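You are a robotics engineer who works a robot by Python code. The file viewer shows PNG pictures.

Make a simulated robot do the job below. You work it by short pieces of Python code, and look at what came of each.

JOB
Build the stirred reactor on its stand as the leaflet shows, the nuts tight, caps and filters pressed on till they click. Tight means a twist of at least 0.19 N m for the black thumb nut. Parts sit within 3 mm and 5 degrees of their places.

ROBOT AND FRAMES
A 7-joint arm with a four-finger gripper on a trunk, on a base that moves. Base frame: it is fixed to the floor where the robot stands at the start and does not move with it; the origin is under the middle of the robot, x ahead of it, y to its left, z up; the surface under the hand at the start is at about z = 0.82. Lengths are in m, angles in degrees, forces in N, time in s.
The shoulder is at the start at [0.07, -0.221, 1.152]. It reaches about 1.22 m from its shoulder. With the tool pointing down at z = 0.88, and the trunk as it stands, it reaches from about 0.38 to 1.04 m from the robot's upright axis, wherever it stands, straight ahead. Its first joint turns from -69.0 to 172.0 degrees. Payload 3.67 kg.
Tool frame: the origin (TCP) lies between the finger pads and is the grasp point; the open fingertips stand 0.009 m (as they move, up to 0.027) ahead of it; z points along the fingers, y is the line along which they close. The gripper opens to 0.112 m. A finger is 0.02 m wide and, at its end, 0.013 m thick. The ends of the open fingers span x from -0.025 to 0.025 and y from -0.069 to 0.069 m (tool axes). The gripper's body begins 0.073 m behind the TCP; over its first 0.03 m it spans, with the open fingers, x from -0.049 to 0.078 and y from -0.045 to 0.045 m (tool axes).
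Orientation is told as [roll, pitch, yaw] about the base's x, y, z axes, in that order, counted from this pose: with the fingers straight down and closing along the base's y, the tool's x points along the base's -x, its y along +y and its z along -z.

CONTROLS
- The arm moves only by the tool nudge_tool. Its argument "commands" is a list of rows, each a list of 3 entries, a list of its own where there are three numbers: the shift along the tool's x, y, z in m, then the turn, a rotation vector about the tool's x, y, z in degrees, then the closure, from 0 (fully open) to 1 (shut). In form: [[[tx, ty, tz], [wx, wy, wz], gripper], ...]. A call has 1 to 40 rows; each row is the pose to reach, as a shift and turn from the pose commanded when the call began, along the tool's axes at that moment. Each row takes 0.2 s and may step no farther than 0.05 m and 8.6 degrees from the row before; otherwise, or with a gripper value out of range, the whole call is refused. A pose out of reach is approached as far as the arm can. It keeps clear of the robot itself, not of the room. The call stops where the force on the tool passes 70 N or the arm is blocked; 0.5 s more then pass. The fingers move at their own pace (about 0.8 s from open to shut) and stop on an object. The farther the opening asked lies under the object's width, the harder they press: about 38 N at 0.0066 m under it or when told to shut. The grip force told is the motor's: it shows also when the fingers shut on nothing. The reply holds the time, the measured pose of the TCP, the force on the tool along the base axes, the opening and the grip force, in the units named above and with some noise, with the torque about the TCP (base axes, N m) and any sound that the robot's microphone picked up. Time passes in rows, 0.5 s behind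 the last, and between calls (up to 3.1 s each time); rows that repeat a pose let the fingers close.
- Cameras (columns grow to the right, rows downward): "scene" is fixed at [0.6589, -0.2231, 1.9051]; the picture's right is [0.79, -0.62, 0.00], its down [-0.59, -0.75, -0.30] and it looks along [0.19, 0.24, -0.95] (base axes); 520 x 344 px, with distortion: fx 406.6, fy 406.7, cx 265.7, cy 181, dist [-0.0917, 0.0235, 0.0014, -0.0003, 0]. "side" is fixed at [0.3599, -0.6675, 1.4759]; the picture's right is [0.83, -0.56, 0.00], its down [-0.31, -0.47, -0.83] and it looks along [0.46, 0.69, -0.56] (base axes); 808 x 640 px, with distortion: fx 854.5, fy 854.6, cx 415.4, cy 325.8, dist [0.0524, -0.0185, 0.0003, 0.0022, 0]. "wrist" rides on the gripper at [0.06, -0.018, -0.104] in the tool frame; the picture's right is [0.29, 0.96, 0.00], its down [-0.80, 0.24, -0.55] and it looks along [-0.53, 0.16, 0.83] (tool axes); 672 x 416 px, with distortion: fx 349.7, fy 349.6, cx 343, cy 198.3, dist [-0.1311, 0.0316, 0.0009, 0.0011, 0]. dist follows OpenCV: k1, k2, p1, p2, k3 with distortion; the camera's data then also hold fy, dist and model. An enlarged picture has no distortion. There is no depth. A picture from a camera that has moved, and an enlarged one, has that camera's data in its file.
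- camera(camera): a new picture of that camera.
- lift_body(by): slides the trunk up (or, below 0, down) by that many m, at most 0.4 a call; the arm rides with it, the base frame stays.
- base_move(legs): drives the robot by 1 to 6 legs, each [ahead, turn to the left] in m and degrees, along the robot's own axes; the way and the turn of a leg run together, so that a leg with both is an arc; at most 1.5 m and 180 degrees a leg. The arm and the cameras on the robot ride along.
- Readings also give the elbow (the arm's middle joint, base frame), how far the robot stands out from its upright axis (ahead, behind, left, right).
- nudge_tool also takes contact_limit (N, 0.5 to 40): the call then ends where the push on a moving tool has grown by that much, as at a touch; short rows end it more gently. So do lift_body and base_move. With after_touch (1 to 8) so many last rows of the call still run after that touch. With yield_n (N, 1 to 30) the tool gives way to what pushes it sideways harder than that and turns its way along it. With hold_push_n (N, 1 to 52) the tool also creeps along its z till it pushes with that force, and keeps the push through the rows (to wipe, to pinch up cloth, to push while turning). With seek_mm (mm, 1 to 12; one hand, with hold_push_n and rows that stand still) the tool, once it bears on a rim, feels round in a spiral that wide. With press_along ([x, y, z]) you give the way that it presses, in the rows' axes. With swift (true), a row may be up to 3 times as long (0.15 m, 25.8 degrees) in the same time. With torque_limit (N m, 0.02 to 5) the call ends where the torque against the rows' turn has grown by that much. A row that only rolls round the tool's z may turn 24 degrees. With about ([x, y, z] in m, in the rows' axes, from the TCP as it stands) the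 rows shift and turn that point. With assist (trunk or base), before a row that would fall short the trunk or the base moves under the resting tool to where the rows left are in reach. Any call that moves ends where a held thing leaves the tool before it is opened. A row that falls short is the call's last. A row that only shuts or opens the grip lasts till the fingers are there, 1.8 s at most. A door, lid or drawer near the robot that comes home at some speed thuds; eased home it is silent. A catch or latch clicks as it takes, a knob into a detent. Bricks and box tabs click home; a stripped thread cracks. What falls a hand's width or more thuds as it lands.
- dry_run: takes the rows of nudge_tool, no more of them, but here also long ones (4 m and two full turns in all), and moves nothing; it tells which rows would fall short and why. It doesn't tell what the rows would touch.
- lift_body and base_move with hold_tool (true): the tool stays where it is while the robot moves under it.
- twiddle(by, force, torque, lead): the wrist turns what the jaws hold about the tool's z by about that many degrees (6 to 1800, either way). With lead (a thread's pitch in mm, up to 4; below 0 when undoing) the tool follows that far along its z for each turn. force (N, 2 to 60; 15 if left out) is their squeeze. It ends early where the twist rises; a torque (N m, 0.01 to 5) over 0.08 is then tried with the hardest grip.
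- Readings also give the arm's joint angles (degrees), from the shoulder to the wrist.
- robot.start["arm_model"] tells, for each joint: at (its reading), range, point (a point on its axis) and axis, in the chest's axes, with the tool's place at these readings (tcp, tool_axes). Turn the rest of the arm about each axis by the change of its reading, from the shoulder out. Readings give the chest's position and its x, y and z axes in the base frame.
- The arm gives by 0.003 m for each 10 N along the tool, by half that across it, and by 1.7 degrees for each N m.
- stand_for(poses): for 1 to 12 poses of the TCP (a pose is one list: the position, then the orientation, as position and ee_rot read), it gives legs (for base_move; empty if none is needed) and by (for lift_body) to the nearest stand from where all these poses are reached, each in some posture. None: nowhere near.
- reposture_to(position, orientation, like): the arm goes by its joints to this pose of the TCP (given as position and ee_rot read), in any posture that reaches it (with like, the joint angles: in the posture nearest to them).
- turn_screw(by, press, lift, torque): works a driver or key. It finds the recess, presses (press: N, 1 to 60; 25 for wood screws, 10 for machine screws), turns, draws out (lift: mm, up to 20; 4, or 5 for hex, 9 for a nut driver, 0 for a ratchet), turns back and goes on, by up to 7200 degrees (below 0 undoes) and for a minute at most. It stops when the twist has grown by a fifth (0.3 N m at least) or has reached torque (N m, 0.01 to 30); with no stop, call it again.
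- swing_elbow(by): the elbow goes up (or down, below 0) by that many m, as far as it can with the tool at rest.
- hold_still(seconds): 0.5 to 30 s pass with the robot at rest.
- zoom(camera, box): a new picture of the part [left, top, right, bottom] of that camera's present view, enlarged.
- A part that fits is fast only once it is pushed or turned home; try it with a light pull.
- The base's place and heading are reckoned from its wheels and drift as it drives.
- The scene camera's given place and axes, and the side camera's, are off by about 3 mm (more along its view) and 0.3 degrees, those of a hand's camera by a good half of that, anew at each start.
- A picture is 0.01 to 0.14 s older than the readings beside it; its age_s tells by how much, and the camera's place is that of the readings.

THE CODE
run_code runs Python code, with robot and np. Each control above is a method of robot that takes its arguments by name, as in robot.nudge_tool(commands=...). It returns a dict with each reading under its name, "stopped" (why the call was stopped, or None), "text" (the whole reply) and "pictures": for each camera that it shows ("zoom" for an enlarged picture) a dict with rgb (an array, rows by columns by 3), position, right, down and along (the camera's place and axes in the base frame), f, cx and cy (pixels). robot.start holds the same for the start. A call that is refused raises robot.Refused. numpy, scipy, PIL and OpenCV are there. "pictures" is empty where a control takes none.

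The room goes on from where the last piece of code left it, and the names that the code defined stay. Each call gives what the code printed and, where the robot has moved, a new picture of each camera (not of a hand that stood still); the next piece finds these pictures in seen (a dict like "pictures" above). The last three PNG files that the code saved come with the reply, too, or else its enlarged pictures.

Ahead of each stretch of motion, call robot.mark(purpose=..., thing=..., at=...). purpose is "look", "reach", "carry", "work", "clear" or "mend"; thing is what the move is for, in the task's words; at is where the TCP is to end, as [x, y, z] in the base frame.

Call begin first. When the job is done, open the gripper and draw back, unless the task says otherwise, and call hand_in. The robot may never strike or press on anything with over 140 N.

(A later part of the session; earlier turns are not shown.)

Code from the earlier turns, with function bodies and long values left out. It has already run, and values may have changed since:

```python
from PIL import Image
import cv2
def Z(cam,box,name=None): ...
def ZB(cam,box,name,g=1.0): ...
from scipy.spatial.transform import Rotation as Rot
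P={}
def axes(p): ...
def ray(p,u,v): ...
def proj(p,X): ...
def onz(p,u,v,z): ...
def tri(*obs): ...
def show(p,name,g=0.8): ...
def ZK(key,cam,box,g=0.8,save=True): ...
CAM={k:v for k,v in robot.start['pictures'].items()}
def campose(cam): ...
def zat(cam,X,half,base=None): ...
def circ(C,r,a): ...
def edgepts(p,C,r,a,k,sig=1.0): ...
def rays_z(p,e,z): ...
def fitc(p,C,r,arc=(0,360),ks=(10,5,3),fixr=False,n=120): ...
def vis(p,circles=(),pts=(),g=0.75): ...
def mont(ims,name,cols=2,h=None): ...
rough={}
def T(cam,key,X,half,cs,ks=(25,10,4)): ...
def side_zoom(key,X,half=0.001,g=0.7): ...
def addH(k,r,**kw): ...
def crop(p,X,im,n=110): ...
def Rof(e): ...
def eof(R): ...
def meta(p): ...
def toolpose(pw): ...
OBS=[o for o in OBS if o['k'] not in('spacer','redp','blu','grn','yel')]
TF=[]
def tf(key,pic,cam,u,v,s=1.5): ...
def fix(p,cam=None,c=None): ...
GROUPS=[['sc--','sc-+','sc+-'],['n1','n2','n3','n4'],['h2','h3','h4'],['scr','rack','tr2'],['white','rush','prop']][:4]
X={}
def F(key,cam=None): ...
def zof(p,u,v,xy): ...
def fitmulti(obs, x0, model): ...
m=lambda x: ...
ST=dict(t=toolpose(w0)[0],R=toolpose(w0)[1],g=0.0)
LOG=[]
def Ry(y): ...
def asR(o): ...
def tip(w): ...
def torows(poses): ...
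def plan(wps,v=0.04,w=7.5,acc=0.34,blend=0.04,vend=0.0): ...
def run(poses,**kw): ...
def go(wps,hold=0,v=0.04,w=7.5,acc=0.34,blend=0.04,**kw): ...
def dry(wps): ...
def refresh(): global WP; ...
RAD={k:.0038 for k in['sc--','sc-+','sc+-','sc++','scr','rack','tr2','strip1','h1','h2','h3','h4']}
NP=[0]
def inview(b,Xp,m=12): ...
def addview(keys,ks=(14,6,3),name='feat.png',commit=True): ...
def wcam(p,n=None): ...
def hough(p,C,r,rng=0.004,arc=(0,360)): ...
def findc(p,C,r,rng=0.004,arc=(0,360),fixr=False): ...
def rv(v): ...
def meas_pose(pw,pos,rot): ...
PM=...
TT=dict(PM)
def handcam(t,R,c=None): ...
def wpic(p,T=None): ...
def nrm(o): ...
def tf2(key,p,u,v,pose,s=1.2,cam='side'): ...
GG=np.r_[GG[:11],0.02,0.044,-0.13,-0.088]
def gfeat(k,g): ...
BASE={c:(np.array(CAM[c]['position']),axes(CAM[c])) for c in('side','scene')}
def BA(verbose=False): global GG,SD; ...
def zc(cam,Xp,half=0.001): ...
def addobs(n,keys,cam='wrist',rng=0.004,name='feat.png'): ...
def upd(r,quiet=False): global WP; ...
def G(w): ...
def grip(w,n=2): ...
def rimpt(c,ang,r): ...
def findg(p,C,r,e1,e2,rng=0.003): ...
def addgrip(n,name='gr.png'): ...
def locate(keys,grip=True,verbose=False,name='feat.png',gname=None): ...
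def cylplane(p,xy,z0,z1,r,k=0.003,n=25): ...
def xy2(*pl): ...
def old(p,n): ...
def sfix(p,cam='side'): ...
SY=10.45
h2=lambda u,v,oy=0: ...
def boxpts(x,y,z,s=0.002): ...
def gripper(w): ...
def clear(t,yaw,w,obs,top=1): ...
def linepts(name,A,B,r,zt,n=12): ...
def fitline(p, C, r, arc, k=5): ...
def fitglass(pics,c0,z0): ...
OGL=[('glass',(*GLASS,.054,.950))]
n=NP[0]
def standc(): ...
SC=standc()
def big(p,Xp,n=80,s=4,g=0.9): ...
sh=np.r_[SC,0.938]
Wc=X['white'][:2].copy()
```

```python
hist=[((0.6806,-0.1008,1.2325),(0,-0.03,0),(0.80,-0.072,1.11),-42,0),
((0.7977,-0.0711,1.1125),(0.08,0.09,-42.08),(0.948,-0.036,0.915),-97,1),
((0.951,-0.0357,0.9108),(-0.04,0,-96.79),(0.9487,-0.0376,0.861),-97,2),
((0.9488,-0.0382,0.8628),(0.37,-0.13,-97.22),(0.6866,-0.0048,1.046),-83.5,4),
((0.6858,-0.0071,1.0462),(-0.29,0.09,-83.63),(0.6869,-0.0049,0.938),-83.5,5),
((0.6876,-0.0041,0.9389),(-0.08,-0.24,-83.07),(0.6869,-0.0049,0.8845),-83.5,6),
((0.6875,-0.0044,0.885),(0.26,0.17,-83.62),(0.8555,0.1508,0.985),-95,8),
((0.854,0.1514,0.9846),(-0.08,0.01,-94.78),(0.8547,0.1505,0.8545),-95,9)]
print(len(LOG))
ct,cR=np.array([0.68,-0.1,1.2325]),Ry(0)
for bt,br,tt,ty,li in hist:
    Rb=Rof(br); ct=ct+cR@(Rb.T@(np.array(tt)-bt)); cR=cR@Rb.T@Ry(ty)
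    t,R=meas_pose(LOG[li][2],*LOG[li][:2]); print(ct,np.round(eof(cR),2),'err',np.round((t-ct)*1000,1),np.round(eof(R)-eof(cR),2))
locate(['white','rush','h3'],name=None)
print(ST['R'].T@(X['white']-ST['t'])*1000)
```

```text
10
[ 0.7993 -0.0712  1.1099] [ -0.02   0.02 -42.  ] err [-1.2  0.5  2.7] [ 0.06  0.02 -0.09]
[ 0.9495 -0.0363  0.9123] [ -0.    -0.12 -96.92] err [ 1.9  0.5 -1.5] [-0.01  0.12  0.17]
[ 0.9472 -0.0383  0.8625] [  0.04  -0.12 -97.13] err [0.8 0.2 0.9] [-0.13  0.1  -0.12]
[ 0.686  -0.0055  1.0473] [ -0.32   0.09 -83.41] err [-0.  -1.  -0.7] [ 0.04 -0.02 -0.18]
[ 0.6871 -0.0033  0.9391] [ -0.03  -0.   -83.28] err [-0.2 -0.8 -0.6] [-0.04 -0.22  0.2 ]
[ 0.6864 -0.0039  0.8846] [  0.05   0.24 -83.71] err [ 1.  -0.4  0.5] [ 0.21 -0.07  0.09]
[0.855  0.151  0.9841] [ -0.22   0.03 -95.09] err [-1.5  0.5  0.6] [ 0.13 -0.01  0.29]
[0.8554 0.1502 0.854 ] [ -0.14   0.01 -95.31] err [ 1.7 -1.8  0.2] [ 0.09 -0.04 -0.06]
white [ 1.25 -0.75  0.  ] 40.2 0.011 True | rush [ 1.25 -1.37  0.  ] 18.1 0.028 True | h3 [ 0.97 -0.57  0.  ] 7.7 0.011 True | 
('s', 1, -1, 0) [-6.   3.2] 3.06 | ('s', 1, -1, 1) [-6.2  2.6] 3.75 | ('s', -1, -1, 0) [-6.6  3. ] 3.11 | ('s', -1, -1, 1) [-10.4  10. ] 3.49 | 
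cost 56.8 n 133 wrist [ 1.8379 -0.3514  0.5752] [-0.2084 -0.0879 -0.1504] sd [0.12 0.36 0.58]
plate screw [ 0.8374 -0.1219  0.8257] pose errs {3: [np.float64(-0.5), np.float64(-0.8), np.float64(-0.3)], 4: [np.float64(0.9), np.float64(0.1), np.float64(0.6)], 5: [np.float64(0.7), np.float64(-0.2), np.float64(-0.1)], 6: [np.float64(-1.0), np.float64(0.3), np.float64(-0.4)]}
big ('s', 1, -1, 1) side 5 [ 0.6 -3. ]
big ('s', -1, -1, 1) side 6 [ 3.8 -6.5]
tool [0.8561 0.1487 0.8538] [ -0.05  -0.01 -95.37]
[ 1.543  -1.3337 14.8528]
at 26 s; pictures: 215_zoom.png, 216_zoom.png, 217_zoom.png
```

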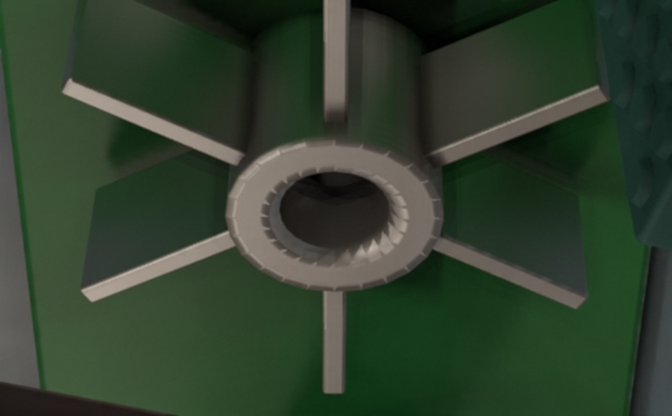

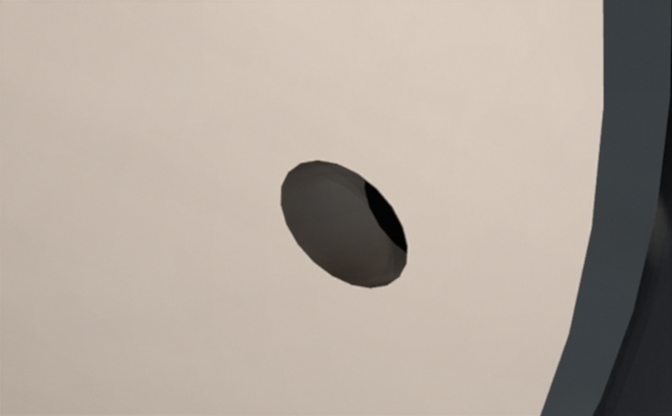

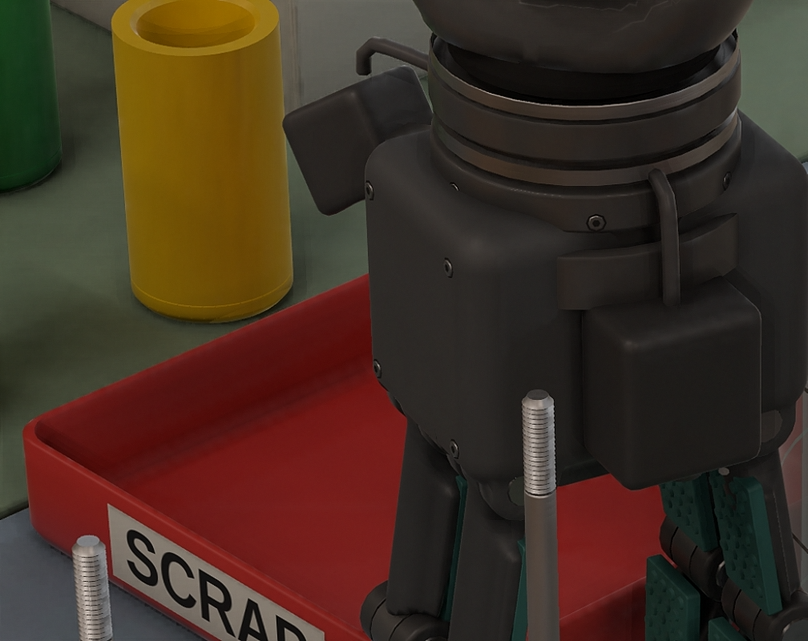

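```python
CMD=dict(t=ct.copy(),R=cR.copy())
def dropbig():
    pass
def torows(poses):
    t,R=CMD['t'],CMD['R']
    return [[[float(v) for v in R.T@(p-t)],[float(v) for v in np.degrees(Rot.from_matrix(R.T@Q).as_rotvec())],float(np.clip(g,0,1))] for p,Q,g in poses]
_plan=plan
def plan2(wps,**k):
    t,R=ST['t'],ST['R']; ST['t'],ST['R']=CMD['t'],CMD['R']
    try: return _plan(wps,**k)
    finally: ST['t'],ST['R']=t,R
def resync():
    Fz=np.array(ST['r']['contact_force']); CMD['t']=ST['t']-np.where(np.abs(Fz)>2,Fz,0)*np.array([.00015,.00015,.0003])
def run(poses,gain=0.12,**kw):
    rows=torows(poses); r=robot.nudge_tool(commands=rows,**kw); ST['g']=rows[-1][2]; upd(r)
    CMD['t'],CMD['R']=poses[-1][0].copy(),poses[-1][1].copy()
    if r['stopped'] or 'hold_push_n' in kw or 'yield_n' in kw:
        resync()
        if np.degrees(Rot.from_matrix(CMD['R'].T@ST['R']).magnitude())>1.5: CMD['R']=ST['R'].copy()
    elif np.linalg.norm(r['contact_force'])<3:
        print('    err',np.round((ST['t']-CMD['t'])*1000,1),np.round(np.degrees(Rot.from_matrix(ST['R']@CMD['R'].T).as_rotvec()),2))
        CMD['t']=CMD['t']+gain*(ST['t']-CMD['t']); CMD['R']=CMD['R']@rv(gain*Rot.from_matrix(CMD['R'].T@ST['R']).as_rotvec())
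    return r
def go(wps,hold=0,v=0.04,w=7.5,acc=0.34,blend=0.04,then=(),**kw):
    ps=plan2(wps,v=v,w=w,acc=acc,blend=blend); ps+=[ps[-1]]*hold; ps+=[(ps[-1][0],ps[-1][1],g) for g in then]; return run(ps,**kw)
def dry(wps):
    ps=plan2(wps); r=robot.dry_run(commands=torows(ps)); print(len(ps),r['text'])
def bias(): return ST['t']-CMD['t']
TF[:]=[o for o in TF if not((o['k'],o['pose']) in((('s',-1,-1,1),6),(('s',1,-1,1),5)))]
d=np.r_[X['white'][:2]-ST['t'][:2],0]
p1=CMD['t']+d
run([(p1,CMD['R'],G(0.044)),(p1,CMD['R'],G(0.034)),(p1,CMD['R'],G(0.034))])
def inhand(r,zt,guess=(0,0),rng=0.004,arc=(0,360),name=None,r2=None):
    C0=ST['t']+ST['R']@np.r_[guess,zt]; p=zc('wrist',C0,r*1.3+0.003); C,rr,e=findc(p,C0,r,rng,arc)
    h=ST['R'].T@(C-ST['t']); print('in hand',np.round(h*1000,2),'D',round(rr*2000,2),'e',round(e,3))
    if name: Image.fromarray(vis(p,[(C,rr)],[C])).save(name)
    return h
for zt in(0.014,0.015,0.016): inhand(0.02,zt,name='a.png')
```

```text
t 26.9 tcp [0.8555 0.1511 0.8537] rot [ -0.18  -0.04 -95.39] d [-0.4  0.1 -0.2] F [-1.2, 0.3, 0.6] T [0.01, 0.04, 0.03] w 0.0382 gf 21.8 stop None
    ['mean force: [-0.33, 0.33, 0.99]']
    err [ 1.3 -0.8 -0.3] [-0.05  0.04 -0.08]
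in hand [ 0.53 -0.22 14.  ] D 39.82 e 0.01
in hand [ 0.03 -0.07 15.  ] D 40.15 e 0.007
in hand [-0.49  0.06 16.  ] D 40.49 e 0.017
at 27 s; pictures: scene, wrist, side, a.png
```

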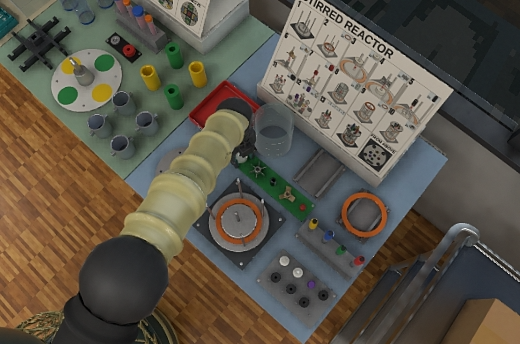

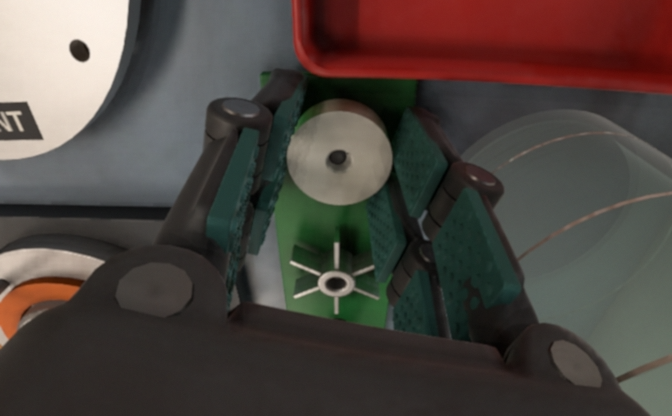

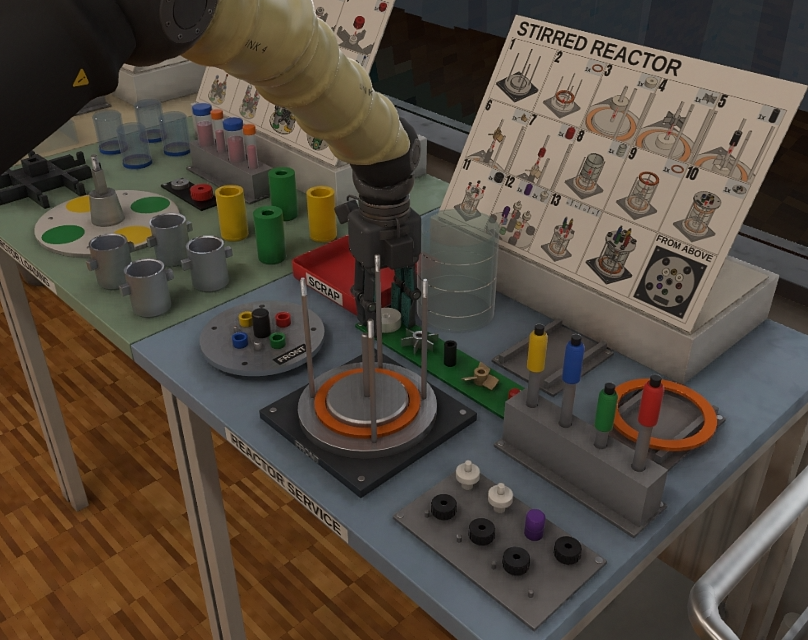

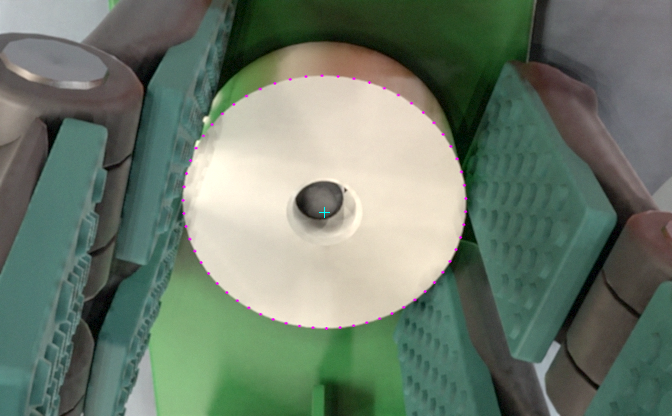

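```python
robot.mark(purpose='carry',thing='white bushing',at=[*SC,0.885])
t=CMD['t']
go([([t[0],t[1],0.98],-95,None),([t[0]-0.008,t[1]-0.008,1.065],-96,None),([*SC,1.065],-100,None),([*SC,0.977],-100,None)],hold=1,blend=0.03,acc=0.25)
n=locate(['sc+-','sc--','n1','n2','n3','n4','scr','rack','prop','strip1'],name='feat.png')
h=inhand(0.02,0.0147)
```

```text
t 30.5 tcp [ 0.7389 -0.0007  0.9767] rot [  0.15  -0.1  -99.7 ] d [ 0.4 -0.  -0.9] F [-0.4, 0.5, -0.1] T [0.03, -0.04, 0.0] w 0.0382 gf 21.9 stop None
    err [ 1.8 -1.8 -0.3] [-0.12 -0.13  0.3 ]
sc+- [0.78 0.33 0.  ] 7.6 0.14 False | sc-- [1.4  2.97 0.  ] 7.4 0.125 False | n1 [0.16 0.59 0.  ] 7.2 0.046 True | n2 [0.2  0.68 0.  ] 7.1 0.046 True | n3 [-3.42  4.9   0.  ] 6.6 0.159 False | n4 [-2.39 -6.97  0.  ] 6.6 0.17 False | scr [1.13 5.38 0.  ] 7.2 0.16 False | rack [-4.39  2.75  0.  ] 7.6 0.18 False | prop [-0.01  0.72  0.  ] 18.1 0.037 True | strip1 [-0.2   0.82  0.  ] 7.6 0.043 True | 
('s', 1, -1, 0) [-1.2  3. ] 4.04 | ('s', 1, -1, 1) [-1.2  2.4] 5.76 | ('s', -1, -1, 0) [-1.8  2.6] 3.63 | ('s', -1, -1, 1) [1.  5.2] 2.59 | 
cost 43.3 n 139 wrist [ 1.8231 -0.3488  0.6428] [-0.2049 -0.09   -0.1097] sd [0.12 0.36 0.58]
plate screw [ 0.8374 -0.1218  0.8257] pose errs {4: [np.float64(0.9), np.float64(0.1), np.float64(0.7)], 5: [np.float64(0.8), np.float64(-0.1), np.float64(-0.0)], 6: [np.float64(-0.8), np.float64(0.5), np.float64(-0.4)], 7: [np.float64(-0.3), np.float64(-0.4), np.float64(-0.1)]}
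tool [ 0.7386 -0.0012  0.9766] [  0.23  -0.1  -99.7 ]
in hand [ 0.18 -0.07 14.7 ] D 40.02 e 0.036
at 31 s; pictures: scene, wrist, side, feat.png
```

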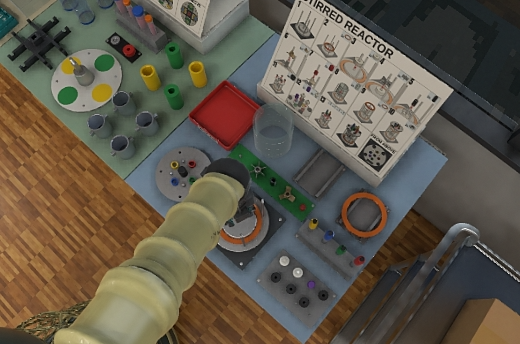

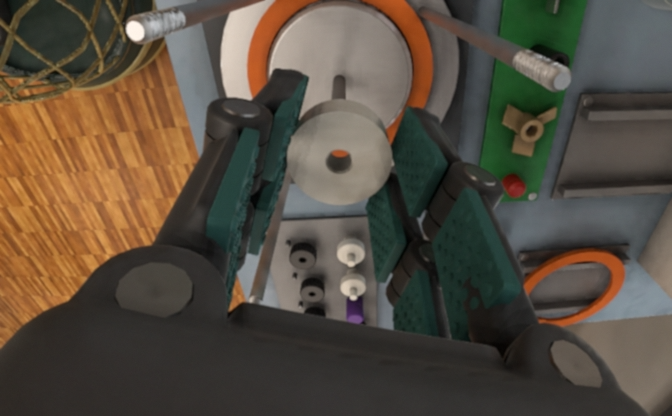

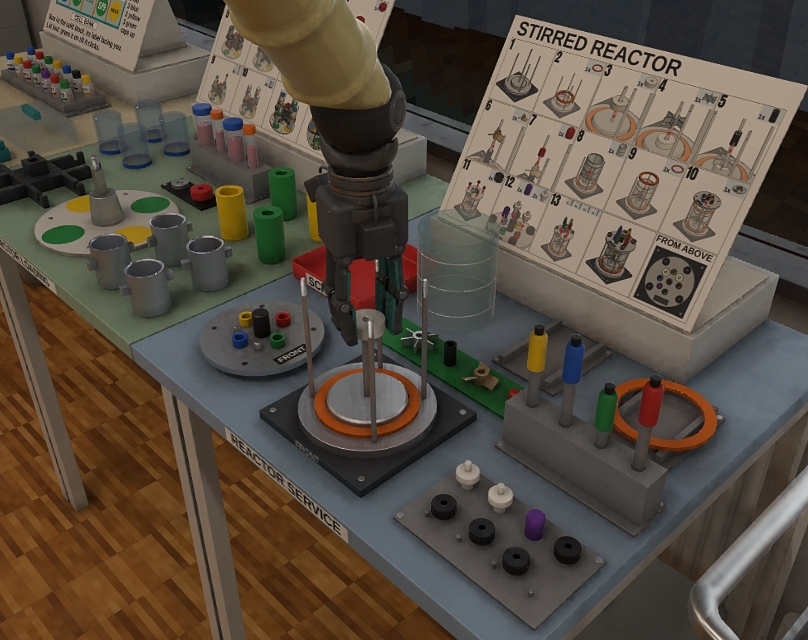

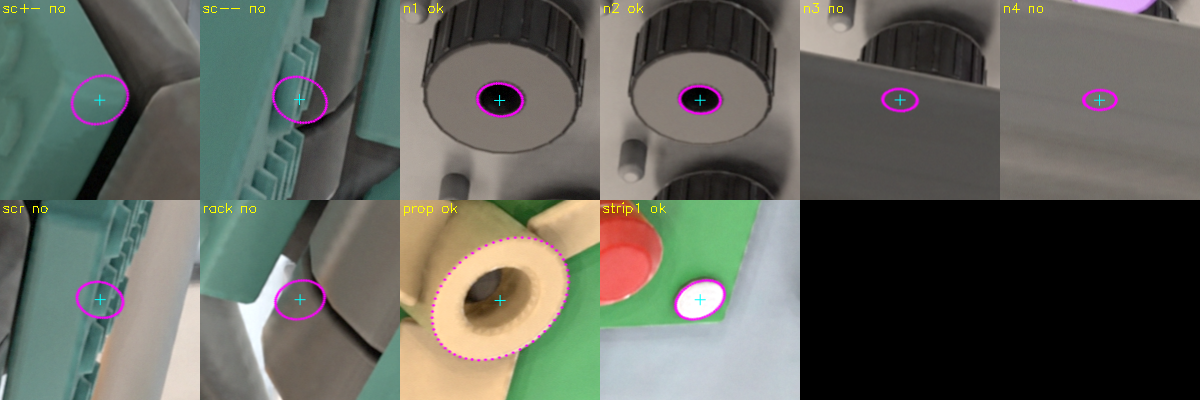

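```python
SC=standc(); RODS={k:rimpt(SC,SY+a,0.066) for k,a in{'--':-125,'-+':125,'+-':-35,'++':35}.items()}
for k,v in RODS.items(): rough['t'+k]=np.r_[v,1.0055]; RAD['t'+k]=0.0018
ims=[]
for cam,k in[('wrist','t-+'),('wrist','t++'),('side','t-+'),('side','t+-'),('side','t--')]:
    p=zc(cam,rough[k],0.004); C,r,e=findc(p,rough[k],0.0018,0.002); print(cam,k,(C-rough[k])*1000,r*2000,e)
    ims.append(cv2.resize(crop(p,C,vis(p,[(C,r)],[rough[k]],g=1.2),100 if cam=='wrist' else 40),(400,400),interpolation=cv2.INTER_CUBIC))
mont(ims,'a.png',cols=3)
```

```text
wrist t-+ [0.363  0.0093 0.    ] 3.7566684291298458 0.01924847973845082
wrist t++ [-1.2431  0.1419  0.    ] 3.799336183235468 0.028998244244342004
side t-+ [-1.3508 -2.2272  0.    ] 3.953107983980123 0.02193470042625989
side t+- [-1.2982 -1.708   0.    ] 3.9241599013873816 0.00390668305788708
side t-- [-1.216  -2.0476  0.    ] 3.9338072252182053 0.056016629042556096
at 31 s; pictures: a.png
```

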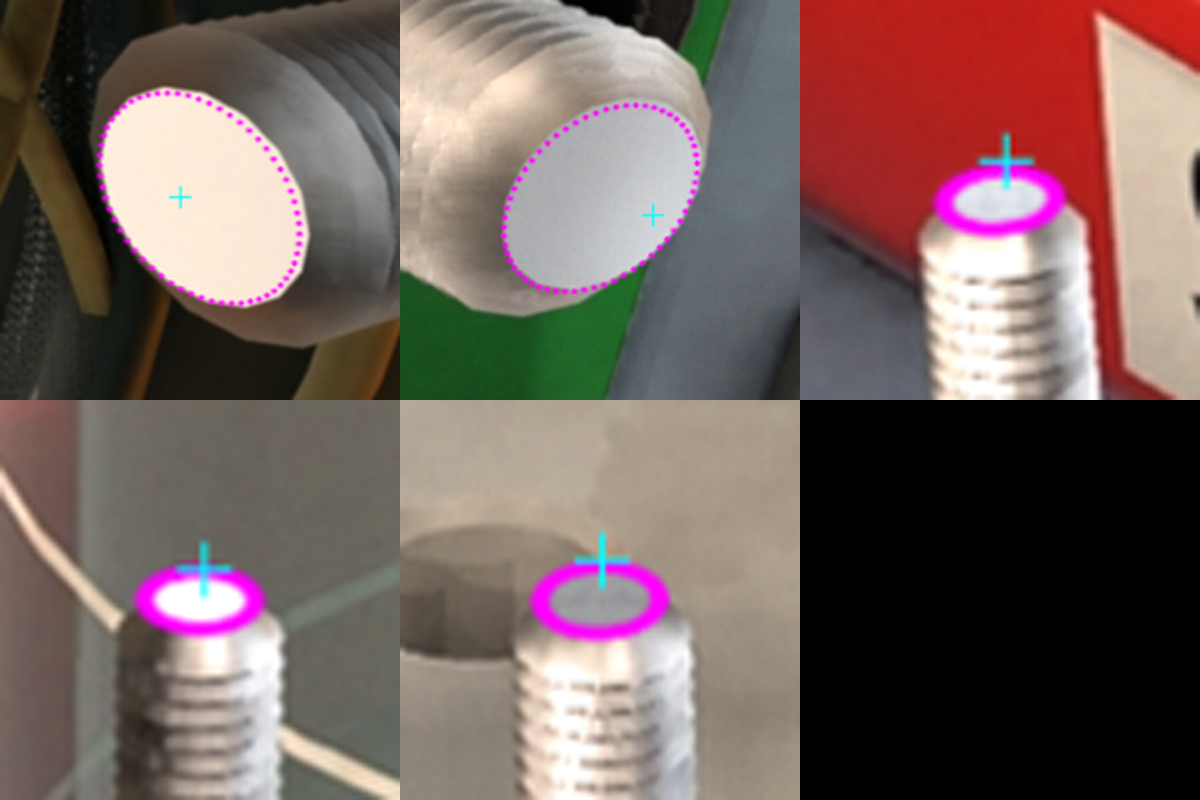

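```python
for k in RODS: rough['t'+k][2]=1.004; RAD['t'+k]=0.0019
addobs(n,['t-+','t++'],rng=0.002,name=None); addobs(n,['t-+','t+-','t--'],'side',rng=0.002,name=None)
GROUPS.append(['t-+','t++','t+-','t--']); BA(); ST['t'],ST['R']=TT[n]; SC=standc()
for k in RODS: print(k,X['t'+k],(X['t'+k][:2]-rimpt(SC,SY+{'--':-125,'-+':125,'+-':-35,'++':35}[k],0.066))*1000)
bot=ST['t']+ST['R']@[h[0],h[1],0.0287]; print('bottom',bot,SC,'bias',bias())
CMD['t']=ST['t'].copy()   # short move: plan from the located pose
go([([*SC,0.974],-100,None),([*SC,0.955],-100,None)],v=0.004,acc=0.6,blend=0.001,contact_limit=4)
```

```text
t-+ [-0.37 -0.24  0.  ] 4.0 0.008 True | t++ [-0.23 -0.03  0.  ] 4.0 0.011 True | 
t-+ [-0.28  0.1   0.  ] 4.0 0.008 True | t+- [0.11 0.33 0.  ] 3.9 0.006 True | t-- [-2.32 -2.83  0.  ] 3.1 0.131 False | 
cost 43.5 n 143 wrist [ 1.8131 -0.3519  0.6253] [-0.2072 -0.0868 -0.1066] sd [0.12 0.36 0.58]
plate screw [ 0.8374 -0.1218  0.8257] pose errs {4: [np.float64(0.9), np.float64(0.1), np.float64(0.7)], 5: [np.float64(0.8), np.float64(-0.1), np.float64(-0.0)], 6: [np.float64(-0.8), np.float64(0.5), np.float64(-0.3)], 7: [np.float64(-0.3), np.float64(-0.4), np.float64(-0.1)]}
Traceback (most recent call last):
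  File "code46", line 5, in <module>
    for k in RODS: print(k,X['t'+k],(X['t'+k][:2]-rimpt(SC,SY+{'--':-125,'-+':125,'+-':-35,'++':35}[k],0.066))*1000)
                           ~^^^^^^^
KeyError: 't--'
at 31 s; pictures: 246_zoom.png, 247_zoom.png, 248_zoom.png
```

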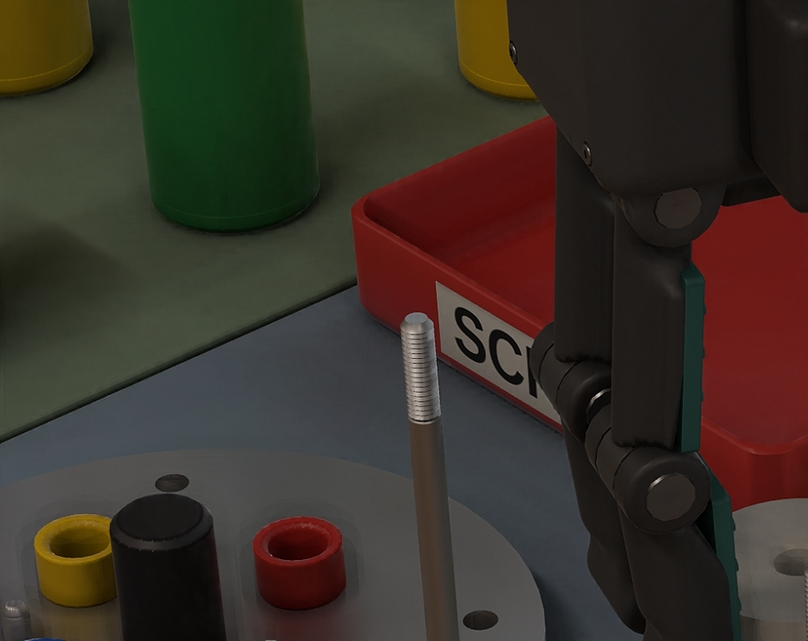

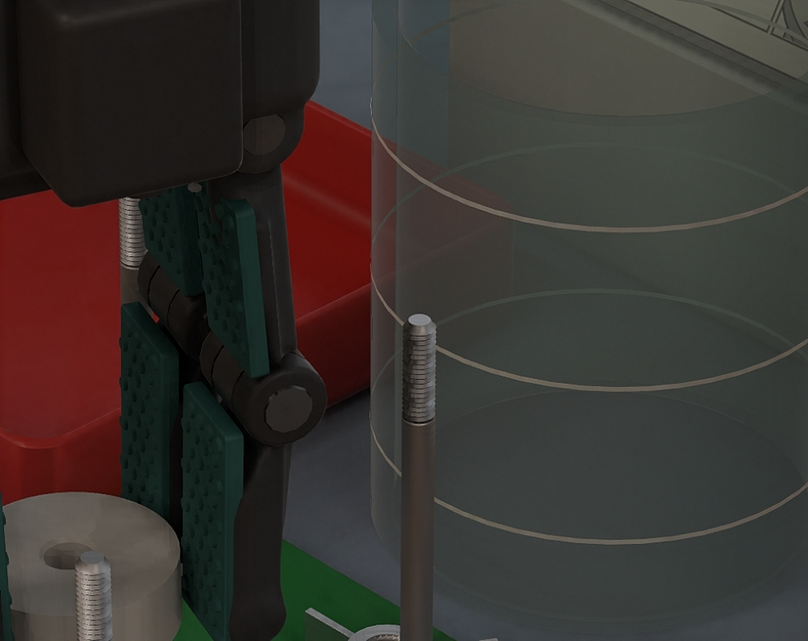

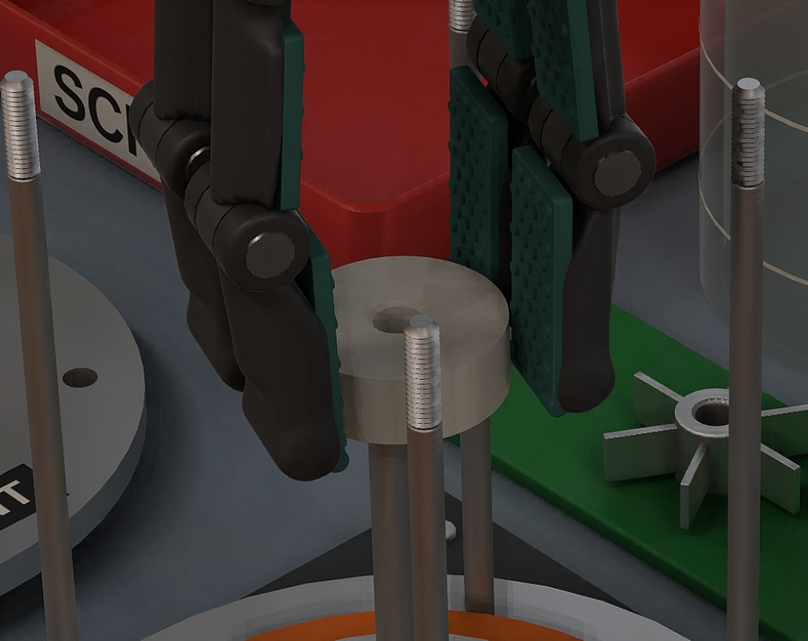

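```python
for k in('-+','++','+-'): print(k,X['t'+k],(X['t'+k][:2]-rimpt(SC,SY+{'--':-125,'-+':125,'+-':-35,'++':35}[k],0.066))*1000)
bot=ST['t']+ST['R']@[h[0],h[1],0.0287]; print('bottom',bot,SC,'bias',bias())
CMD['t']=ST['t'].copy()   # short move: plan from the located pose
def insert(xy,yaw,zs,**kw):
    R=asR(yaw); return run([(np.r_[xy,z],R,ST['g']) for z in zs],**kw)
insert(SC,-100,[0.975,0.9725,0.970,0.967,0.963,0.955,0.94,0.92,0.90,0.889,0.8845],contact_limit=5)
```

```text
-+ [0.69   0.0473 1.0042] [-0.3548 -0.2059]
++ [0.7833 0.0482 1.0042] [-0.3576 -0.0012]
+- [ 0.7974 -0.0261  1.0042] [-0.0425  0.0986]
bottom [ 0.7387 -0.001   0.948 ] [0.7374 0.0012] bias [ 0.0013 -0.002  -0.0003]
t 32.2 tcp [0.737  0.0018 0.9686] rot [  0.2   -0.18 -99.75] d [-0.1 -1.1 -1.5] F [1.5, -3.6, 1.7] T [-0.1, -0.01, -0.02] w 0.0382 gf 22.1 stop stopped in row 6: the force on the tool changed by as much as was asked; the commanded pose now lies on the row's line, as far along as the tool got
    ["stopped in row 6: the force on the tool changed by as much as was asked; the commanded pose now lies on the row's line, as far along as the tool got"]
at 32 s; pictures: scene, wrist, side
```

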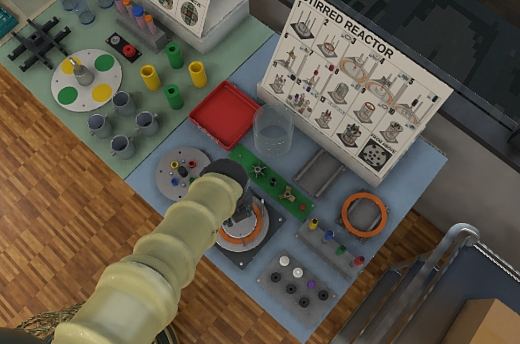

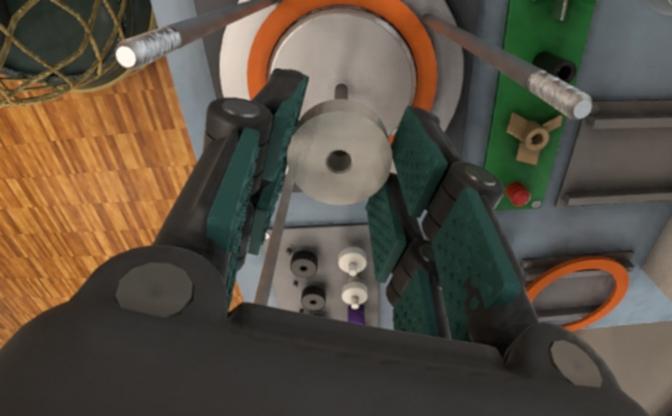

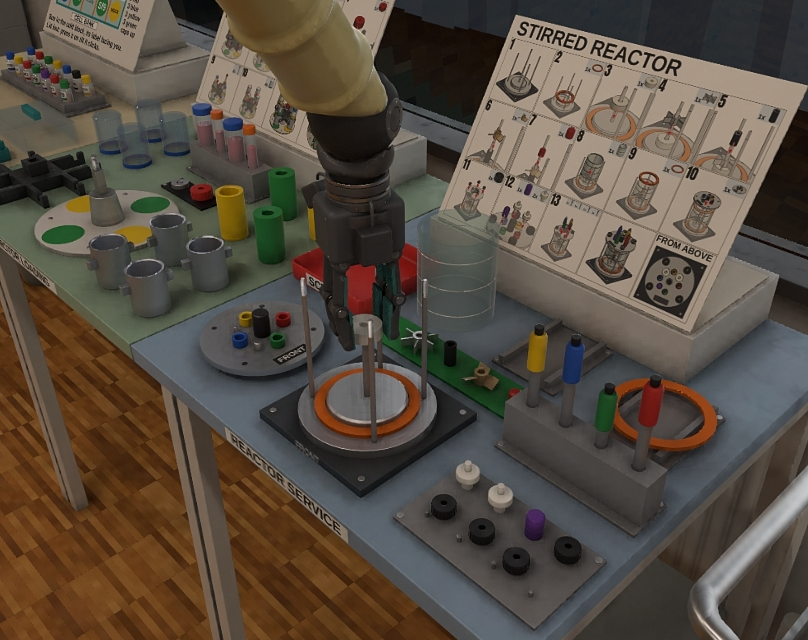

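```python
n=locate(['t-+','t++','prop','strip1','n1','n2'],name='feat.png'); SC=standc()
h=inhand(0.02,0.0147); print(ST['t']+ST['R']@[h[0],h[1],0.0287],SC)
p=zc('wrist',np.r_[SC,0.865],0.03); print(cylplane(p,SC,0.858,0.872,0.004,k=0.002))
p=zc('side',np.r_[SC,0.865],0.03); print(cylplane(p,SC,0.858,0.872,0.004,k=0.001))
```

```text
t-+ [ 0.33 -0.47  0.  ] 4.0 0.008 True | t++ [ 0.16 -0.49  0.  ] 4.0 0.007 True | prop [-0.23 -0.46  0.  ] 18.0 0.038 True | strip1 [-0.41 -0.29  0.  ] 7.7 0.042 True | n1 [-0.08 -0.43  0.  ] 7.2 0.064 True | n2 [-0.19 -0.32  0.  ] 7.1 0.044 True | 
('s', 1, -1, 0) [-2.6 -0.4] 4.01 | ('s', 1, -1, 1) [ -5. -15.] 2.88 | ('s', -1, -1, 0) [-4.2 -1.6] 3.73 | ('s', -1, -1, 1) [-4.2 -2.2] 2.65 | 
cost 70.9 n 153 wrist [ 1.78   -0.3527  0.6217] [-0.2078 -0.0728 -0.1162] sd [0.12 0.36 0.57]
plate screw [ 0.8374 -0.1219  0.8256] pose errs {5: [np.float64(0.9), np.float64(-0.2), np.float64(-0.1)], 6: [np.float64(-0.8), np.float64(0.4), np.float64(-0.4)], 7: [np.float64(-0.2), np.float64(-0.5), np.float64(-0.1)], 8: [np.float64(-0.2), np.float64(0.5), np.float64(0.2)]}
big ('s', -1, -1, 1) side 7 [-1.7 -2.8]
big ('s', 1, -1, 1) side 8 [ 1.5 12.9]
tool [0.7369 0.0023 0.9688] [  0.26  -0.18 -99.73]
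in hand [ 0.15 -0.08 14.7 ] D 40.04 e 0.033
[0.7369 0.0023 0.9401] [0.7374 0.0011]
(array([0.994 , 0.1093]), np.float64(0.732972917371203), 0.00792, np.float64(-0.0001199999999999847))
(array([-0.8697,  0.4935]), np.float64(-0.6402681795360735), 0.0074800000000000005, np.float64(0.0005000000000000143))
at 32 s; pictures: feat.png
```

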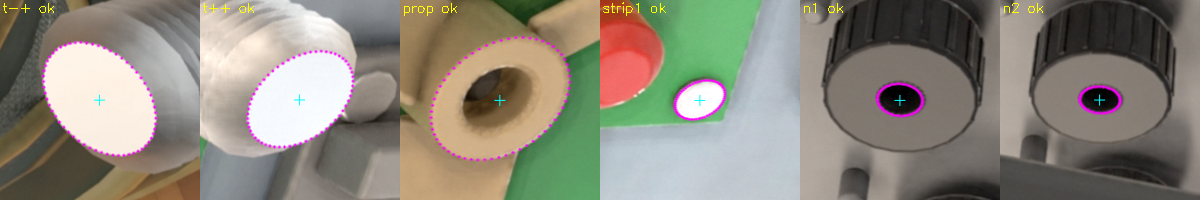

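```python
TF[:]=[o for o in TF if not((o['k'],o['pose']) in((('s',1,-1,1),8),(('s',-1,-1,1),7)))]
CMD['t']=ST['t']+np.array([-0.0002,0.0004,-0.0004])
insert(SC,-100,[0.968,0.966,0.963,0.955,0.94,0.92,0.90,0.889,0.8845],contact_limit=9)
```

```text
t 36.4 tcp [0.7376 0.001  0.8846] rot [  0.19  -0.08 -99.79] d [1.5 0.3 0. ] F [0.8, -0.3, 1.1] T [0.02, 0.03, 0.01] w 0.0382 gf 22.1 stop None
    err [ 0.2 -0.2  0.1] [-0.11 -0.17  0.21]
at 36 s; pictures: scene, wrist, side
```

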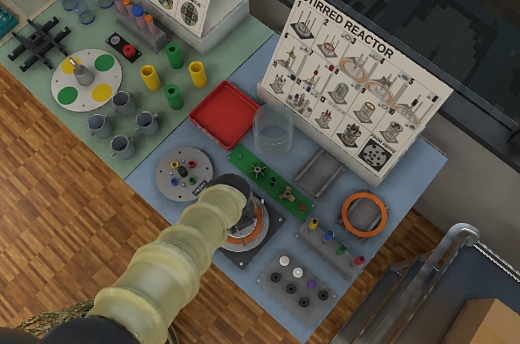

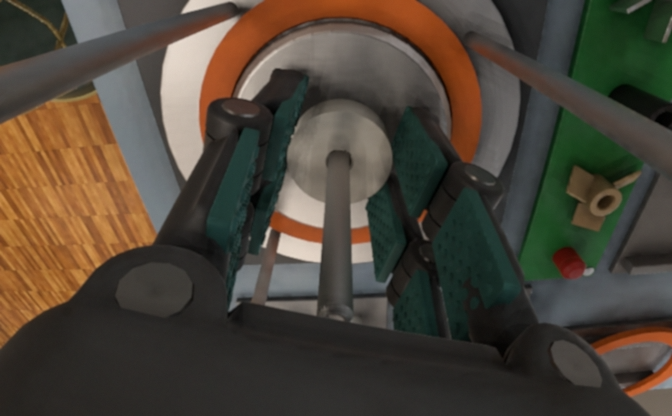

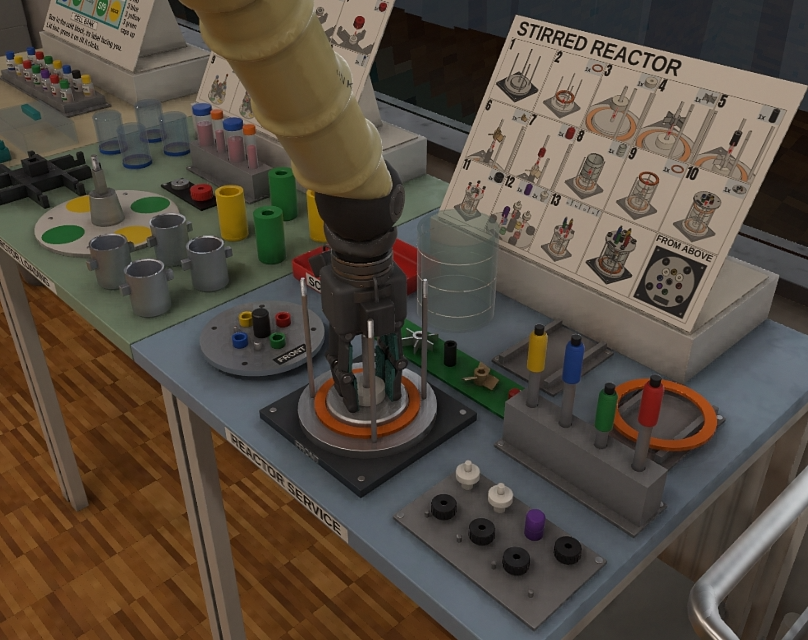

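```python
def orods(): return [('rod'+k,(*v,.003,1.0045)) for k,v in RODS.items()]
ORODS=orods()
SP=np.array([0.8771,0.0326,0.8545]); OSP=[('spacer',(*SP[:2],.008,.855))]
for y in(-79,-19,-139):
    print(y,clear(np.array([*X['rush'][:2],0.853]),y,0.055,OGL+OSP+ORODS,3),clear(np.array([*SC,0.8985]),y,0.055,ORODS))
OPR=[('prop',(*X['prop'][:2],.025,.841))]
for y in range(-100,40,10): print(y,clear(np.array([*SP[:2],0.865]),y,0.026,OGL+OPR+ORODS,2),clear(np.array([*SC,0.925]),y,0.026,ORODS))
ORED=[('red',(0.8965,-0.0733,.008,.842))]; OPB=[(k,(*X[k][:2],.01,X[k][2])) for k in('pY','pB','pG')]
for y in(-109.3,-49.3,10.7): print(y,clear(np.array([*X['prop'][:2],0.853]),y,0.056,OGL+ORED+ORODS+OPB,2),clear(np.array([*SC,0.944]),y,0.056,ORODS))
```

```text
-79 [(np.float64(-4.6), 'glass'), (np.float64(32.2), 'spacer'), (np.float64(36.1), 'rod++')] [(np.float64(-1.6), 'rod-+')]
-19 [(np.float64(-2.7), 'glass'), (np.float64(-0.7), 'spacer'), (np.float64(22.2), 'rod++')] [(np.float64(6.8), 'rod++')]
-139 [(np.float64(-3.0), 'glass'), (np.float64(-0.8), 'spacer'), (np.float64(36.9), 'rod++')] [(np.float64(-0.7), 'rod++')]
-100 [(np.float64(0.0), 'prop'), (np.float64(21.0), 'glass')] [(np.float64(11.8), 'rod--')]
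-90 [(np.float64(2.7), 'prop'), (np.float64(29.2), 'glass')] [(np.float64(12.1), 'rod--')]
-80 [(np.float64(6.0), 'prop'), (np.float64(26.2), 'glass')] [(np.float64(12.5), 'rod+-')]
-70 [(np.float64(3.0), 'prop'), (np.float64(25.7), 'glass')] [(np.float64(14.5), 'rod-+')]
-60 [(np.float64(0.3), 'prop'), (np.float64(27.6), 'glass')] [(np.float64(12.6), 'rod--')]
-50 [(np.float64(-2.8), 'prop'), (np.float64(20.5), 'rod++')] [(np.float64(12.5), 'rod+-')]
-40 [(np.float64(-2.8), 'prop'), (np.float64(7.2), 'rod++')] [(np.float64(11.6), 'rod+-')]
-30 [(np.float64(-2.8), 'prop'), (np.float64(2.8), 'rod++')] [(np.float64(13.7), 'rod+-')]
-20 [(np.float64(-2.8), 'prop'), (np.float64(7.2), 'rod++')] [(np.float64(13.8), 'rod+-')]
-10 [(np.float64(-1.0), 'prop'), (np.float64(8.9), 'rod++')] [(np.float64(11.9), 'rod+-')]
0 [(np.float64(1.5), 'prop'), (np.float64(17.8), 'rod+-')] [(np.float64(12.1), 'rod+-')]
10 [(np.float64(2.8), 'prop'), (np.float64(5.3), 'rod+-')] [(np.float64(12.5), 'rod--')]
20 [(np.float64(1.7), 'prop'), (np.float64(9.1), 'rod+-')] [(np.float64(12.6), 'rod++')]
30 [(np.float64(-0.7), 'prop'), (np.float64(12.4), 'rod+-')] [(np.float64(11.7), 'rod++')]
-109.3 [(np.float64(14.2), 'red'), (np.float64(30.0), 'rod+-')] [(np.float64(6.4), 'rod-+')]
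-49.3 [(np.float64(13.8), 'red'), (np.float64(31.0), 'rod+-')] [(np.float64(6.4), 'rod--')]
10.7 [(np.float64(6.0), 'red'), (np.float64(11.7), 'rod+-')] [(np.float64(8.6), 'rod-+')]
at 36 s; pictures: none, as the robot has not moved
```

```python
Rc=X['rush'][:2].copy()
print(clear(np.array([*Rc,0.855]),-48.9,0.034,OGL+OSP+ORODS,3),clear(np.array([*SC,0.8995]),-108.9,0.034,ORODS))
robot.mark(purpose='clear',thing='white bushing',at=[*SC,1.065])
grip(0.047,1)
robot.mark(purpose='reach',thing='six-blade impeller',at=[*Rc,0.855])
go([([*SC,0.98],-100,None),([*SC,1.065],-95,G(0.04)),([Rc[0]-0.003,Rc[1]-0.002,1.065],-52,G(0.034)),([Rc[0]-0.002,Rc[1]-0.001,0.99],-48.9,None),([*Rc,0.882],-48.9,None)],hold=1,blend=0.03,acc=0.25)
```

```text
[(np.float64(4.4), 'glass'), (np.float64(14.1), 'spacer'), (np.float64(42.9), 'rod++')] [(np.float64(13.6), 'rod--')]
t 37.0 tcp [0.7374 0.0006 0.8823] rot [   0.02   -0.08 -100.01] d [ 0.4 -2.3  1.3] F [-0.1, -0.1, -0.4] T [0.01, 0.01, 0.02] w 0.0468 gf 0.0 stop None
    ['mean force: [-0.18, 0.1, 0.98]']
t 41.2 tcp [0.8659 0.086  0.8827] rot [  0.12  -0.1  -49.  ] d [-0.3  0.7  1. ] F [0.2, 0.4, -0.2] T [0.0, 0.05, -0.01] w 0.0343 gf 0.1 stop None
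    err [-1.2 -0.4  0.7] [ 0.   -0.16 -0.1 ]
at 41 s; pictures: scene, wrist, side
```

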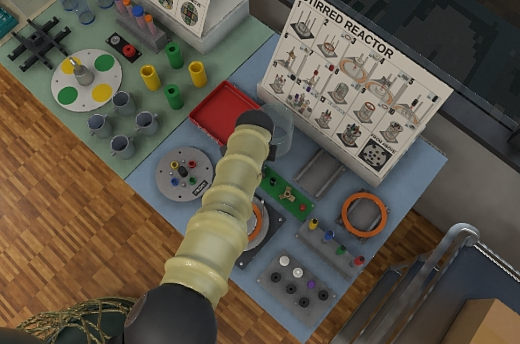

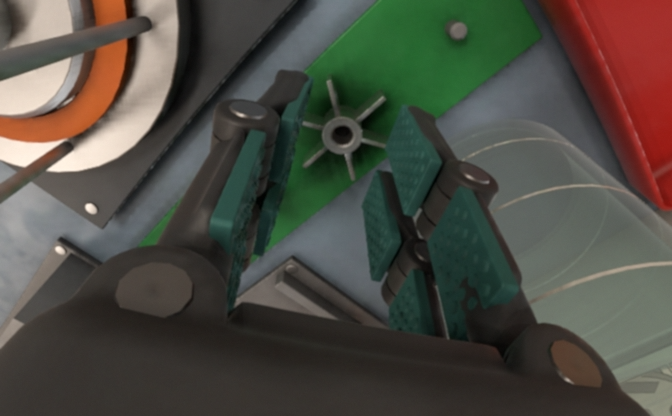

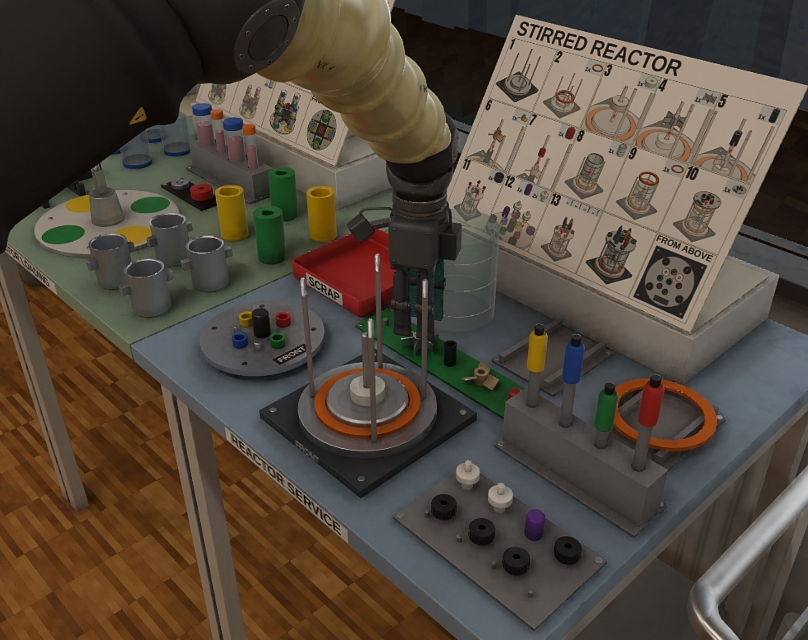

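```python
def addgrip(n,name=None):
    t,R=ST['t'],ST['R']; sp=BASE['side'][0]; d=R.T@(sp-t); d/=np.linalg.norm(d); sy=int(np.sign(d[1]))
    if abs(d[1])<0.25: return
    cen=t+R@np.array([0,sy*0.04,-0.108])
    if not inview(CAM['side'],cen,40): return
    p=zc('side',cen,0.04); L=[]
    for sx in(1,-1):
        for j in(0,1):
            k=('s',sx,sy,j); C=t+R@gfeat(k,GG); u,q=findg(p,C,0.0019,R[:,0],R[:,2])
            if q>1.8: L.append((k,u,u-proj(p,C)[0]))
    D=np.array([l[2] for l in L]); kept=0
    for k,u,dd in L:
        if (np.linalg.norm(D-dd,axis=1)<2.2).sum()>=(2 if len(L)<4 else 3): TF.append(dict(k=k,cam='side',p=p['raw'],u=u,s=1.0,pose=n)); kept+=1
    print('side screws',kept,np.round(np.median(D,0),1) if len(D) else '')
def blank(): Image.fromarray(np.zeros((8,8,3),np.uint8)).save('none.png')
n=locate(['rush','sc++','rack','sc+-'],name='feat.png')
print(ST['R'].T@(X['rush']-ST['t'])*1000,'bias',bias()*1000)
```

```text
rush [ 0.43 -0.38  0.  ] 18.0 0.019 True | rack [ 0.77 -1.05  0.  ] 7.1 0.041 True | sc+- [ 0.63 -0.5   0.  ] 7.6 0.048 True | 
side screws 3 [-1.5  0.2]
cost 45.8 n 157 wrist [ 1.7721 -0.3593  0.5954] [-0.2074 -0.0718 -0.0958] sd [0.12 0.36 0.57]
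plate screw [ 0.8375 -0.1219  0.8258] pose errs {6: [np.float64(-0.7), np.float64(0.4), np.float64(-0.4)], 7: [np.float64(-0.2), np.float64(-0.5), np.float64(-0.1)], 8: [np.float64(-0.1), np.float64(0.5), np.float64(0.1)], 9: [np.float64(-0.3), np.float64(0.2), np.float64(-0.0)]}
tool [0.8656 0.0862 0.8827] [  0.11  -0.03 -49.05]
[-0.8918  1.1509 42.0491] bias [-1.3174 -0.1011  0.5965]
at 41 s; pictures: feat.png
```

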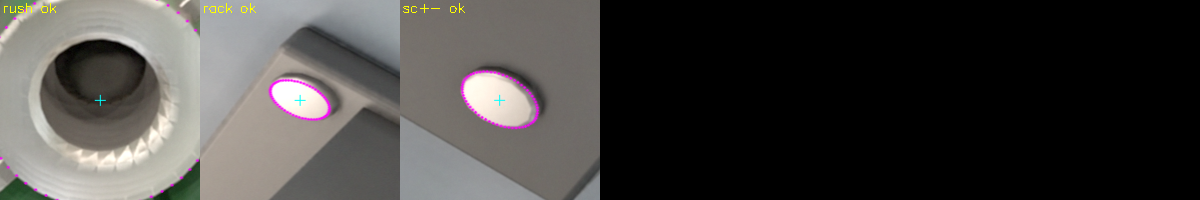

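```python
CMD['t']=CMD['t']+0.5*bias(); Rc=X['rush'][:2].copy()
r=go([([*Rc,0.875],-48.9,None),([*Rc,0.855],-48.9,None)],v=0.008,acc=0.6,blend=0.003,contact_limit=5)
if not r['stopped']:
    inhand(0.009,0.0143); grip(0.021,2); h=inhand(0.009,0.0143,name='a.png')
```

```text
t 42.8 tcp [0.8681 0.0886 0.8547] rot [  0.1   -0.03 -49.  ] d [ 0.8 -1.5  1.3] F [0.4, -0.5, 1.2] T [-0.01, 0.02, 0.0] w 0.0343 gf 0.1 stop None
    err [ 1.   2.3 -0.3] [ 0.04 -0.1  -0.1 ]
in hand [-0.31 -2.05 14.3 ] D 18.1 e 0.022
t 43.6 tcp [0.8677 0.0874 0.8548] rot [ -0.03   0.09 -49.07] d [ 1.7  0.  -0.6] F [-0.7, -0.3, 0.1] T [-0.02, 0.04, 0.02] w 0.0267 gf 30.1 stop None
    ['mean force: [-1.38, -1.05, -0.06]']
in hand [-0.17 -0.02 14.3 ] D 18.06 e 0.019
at 44 s; pictures: scene, wrist, side, a.png
```

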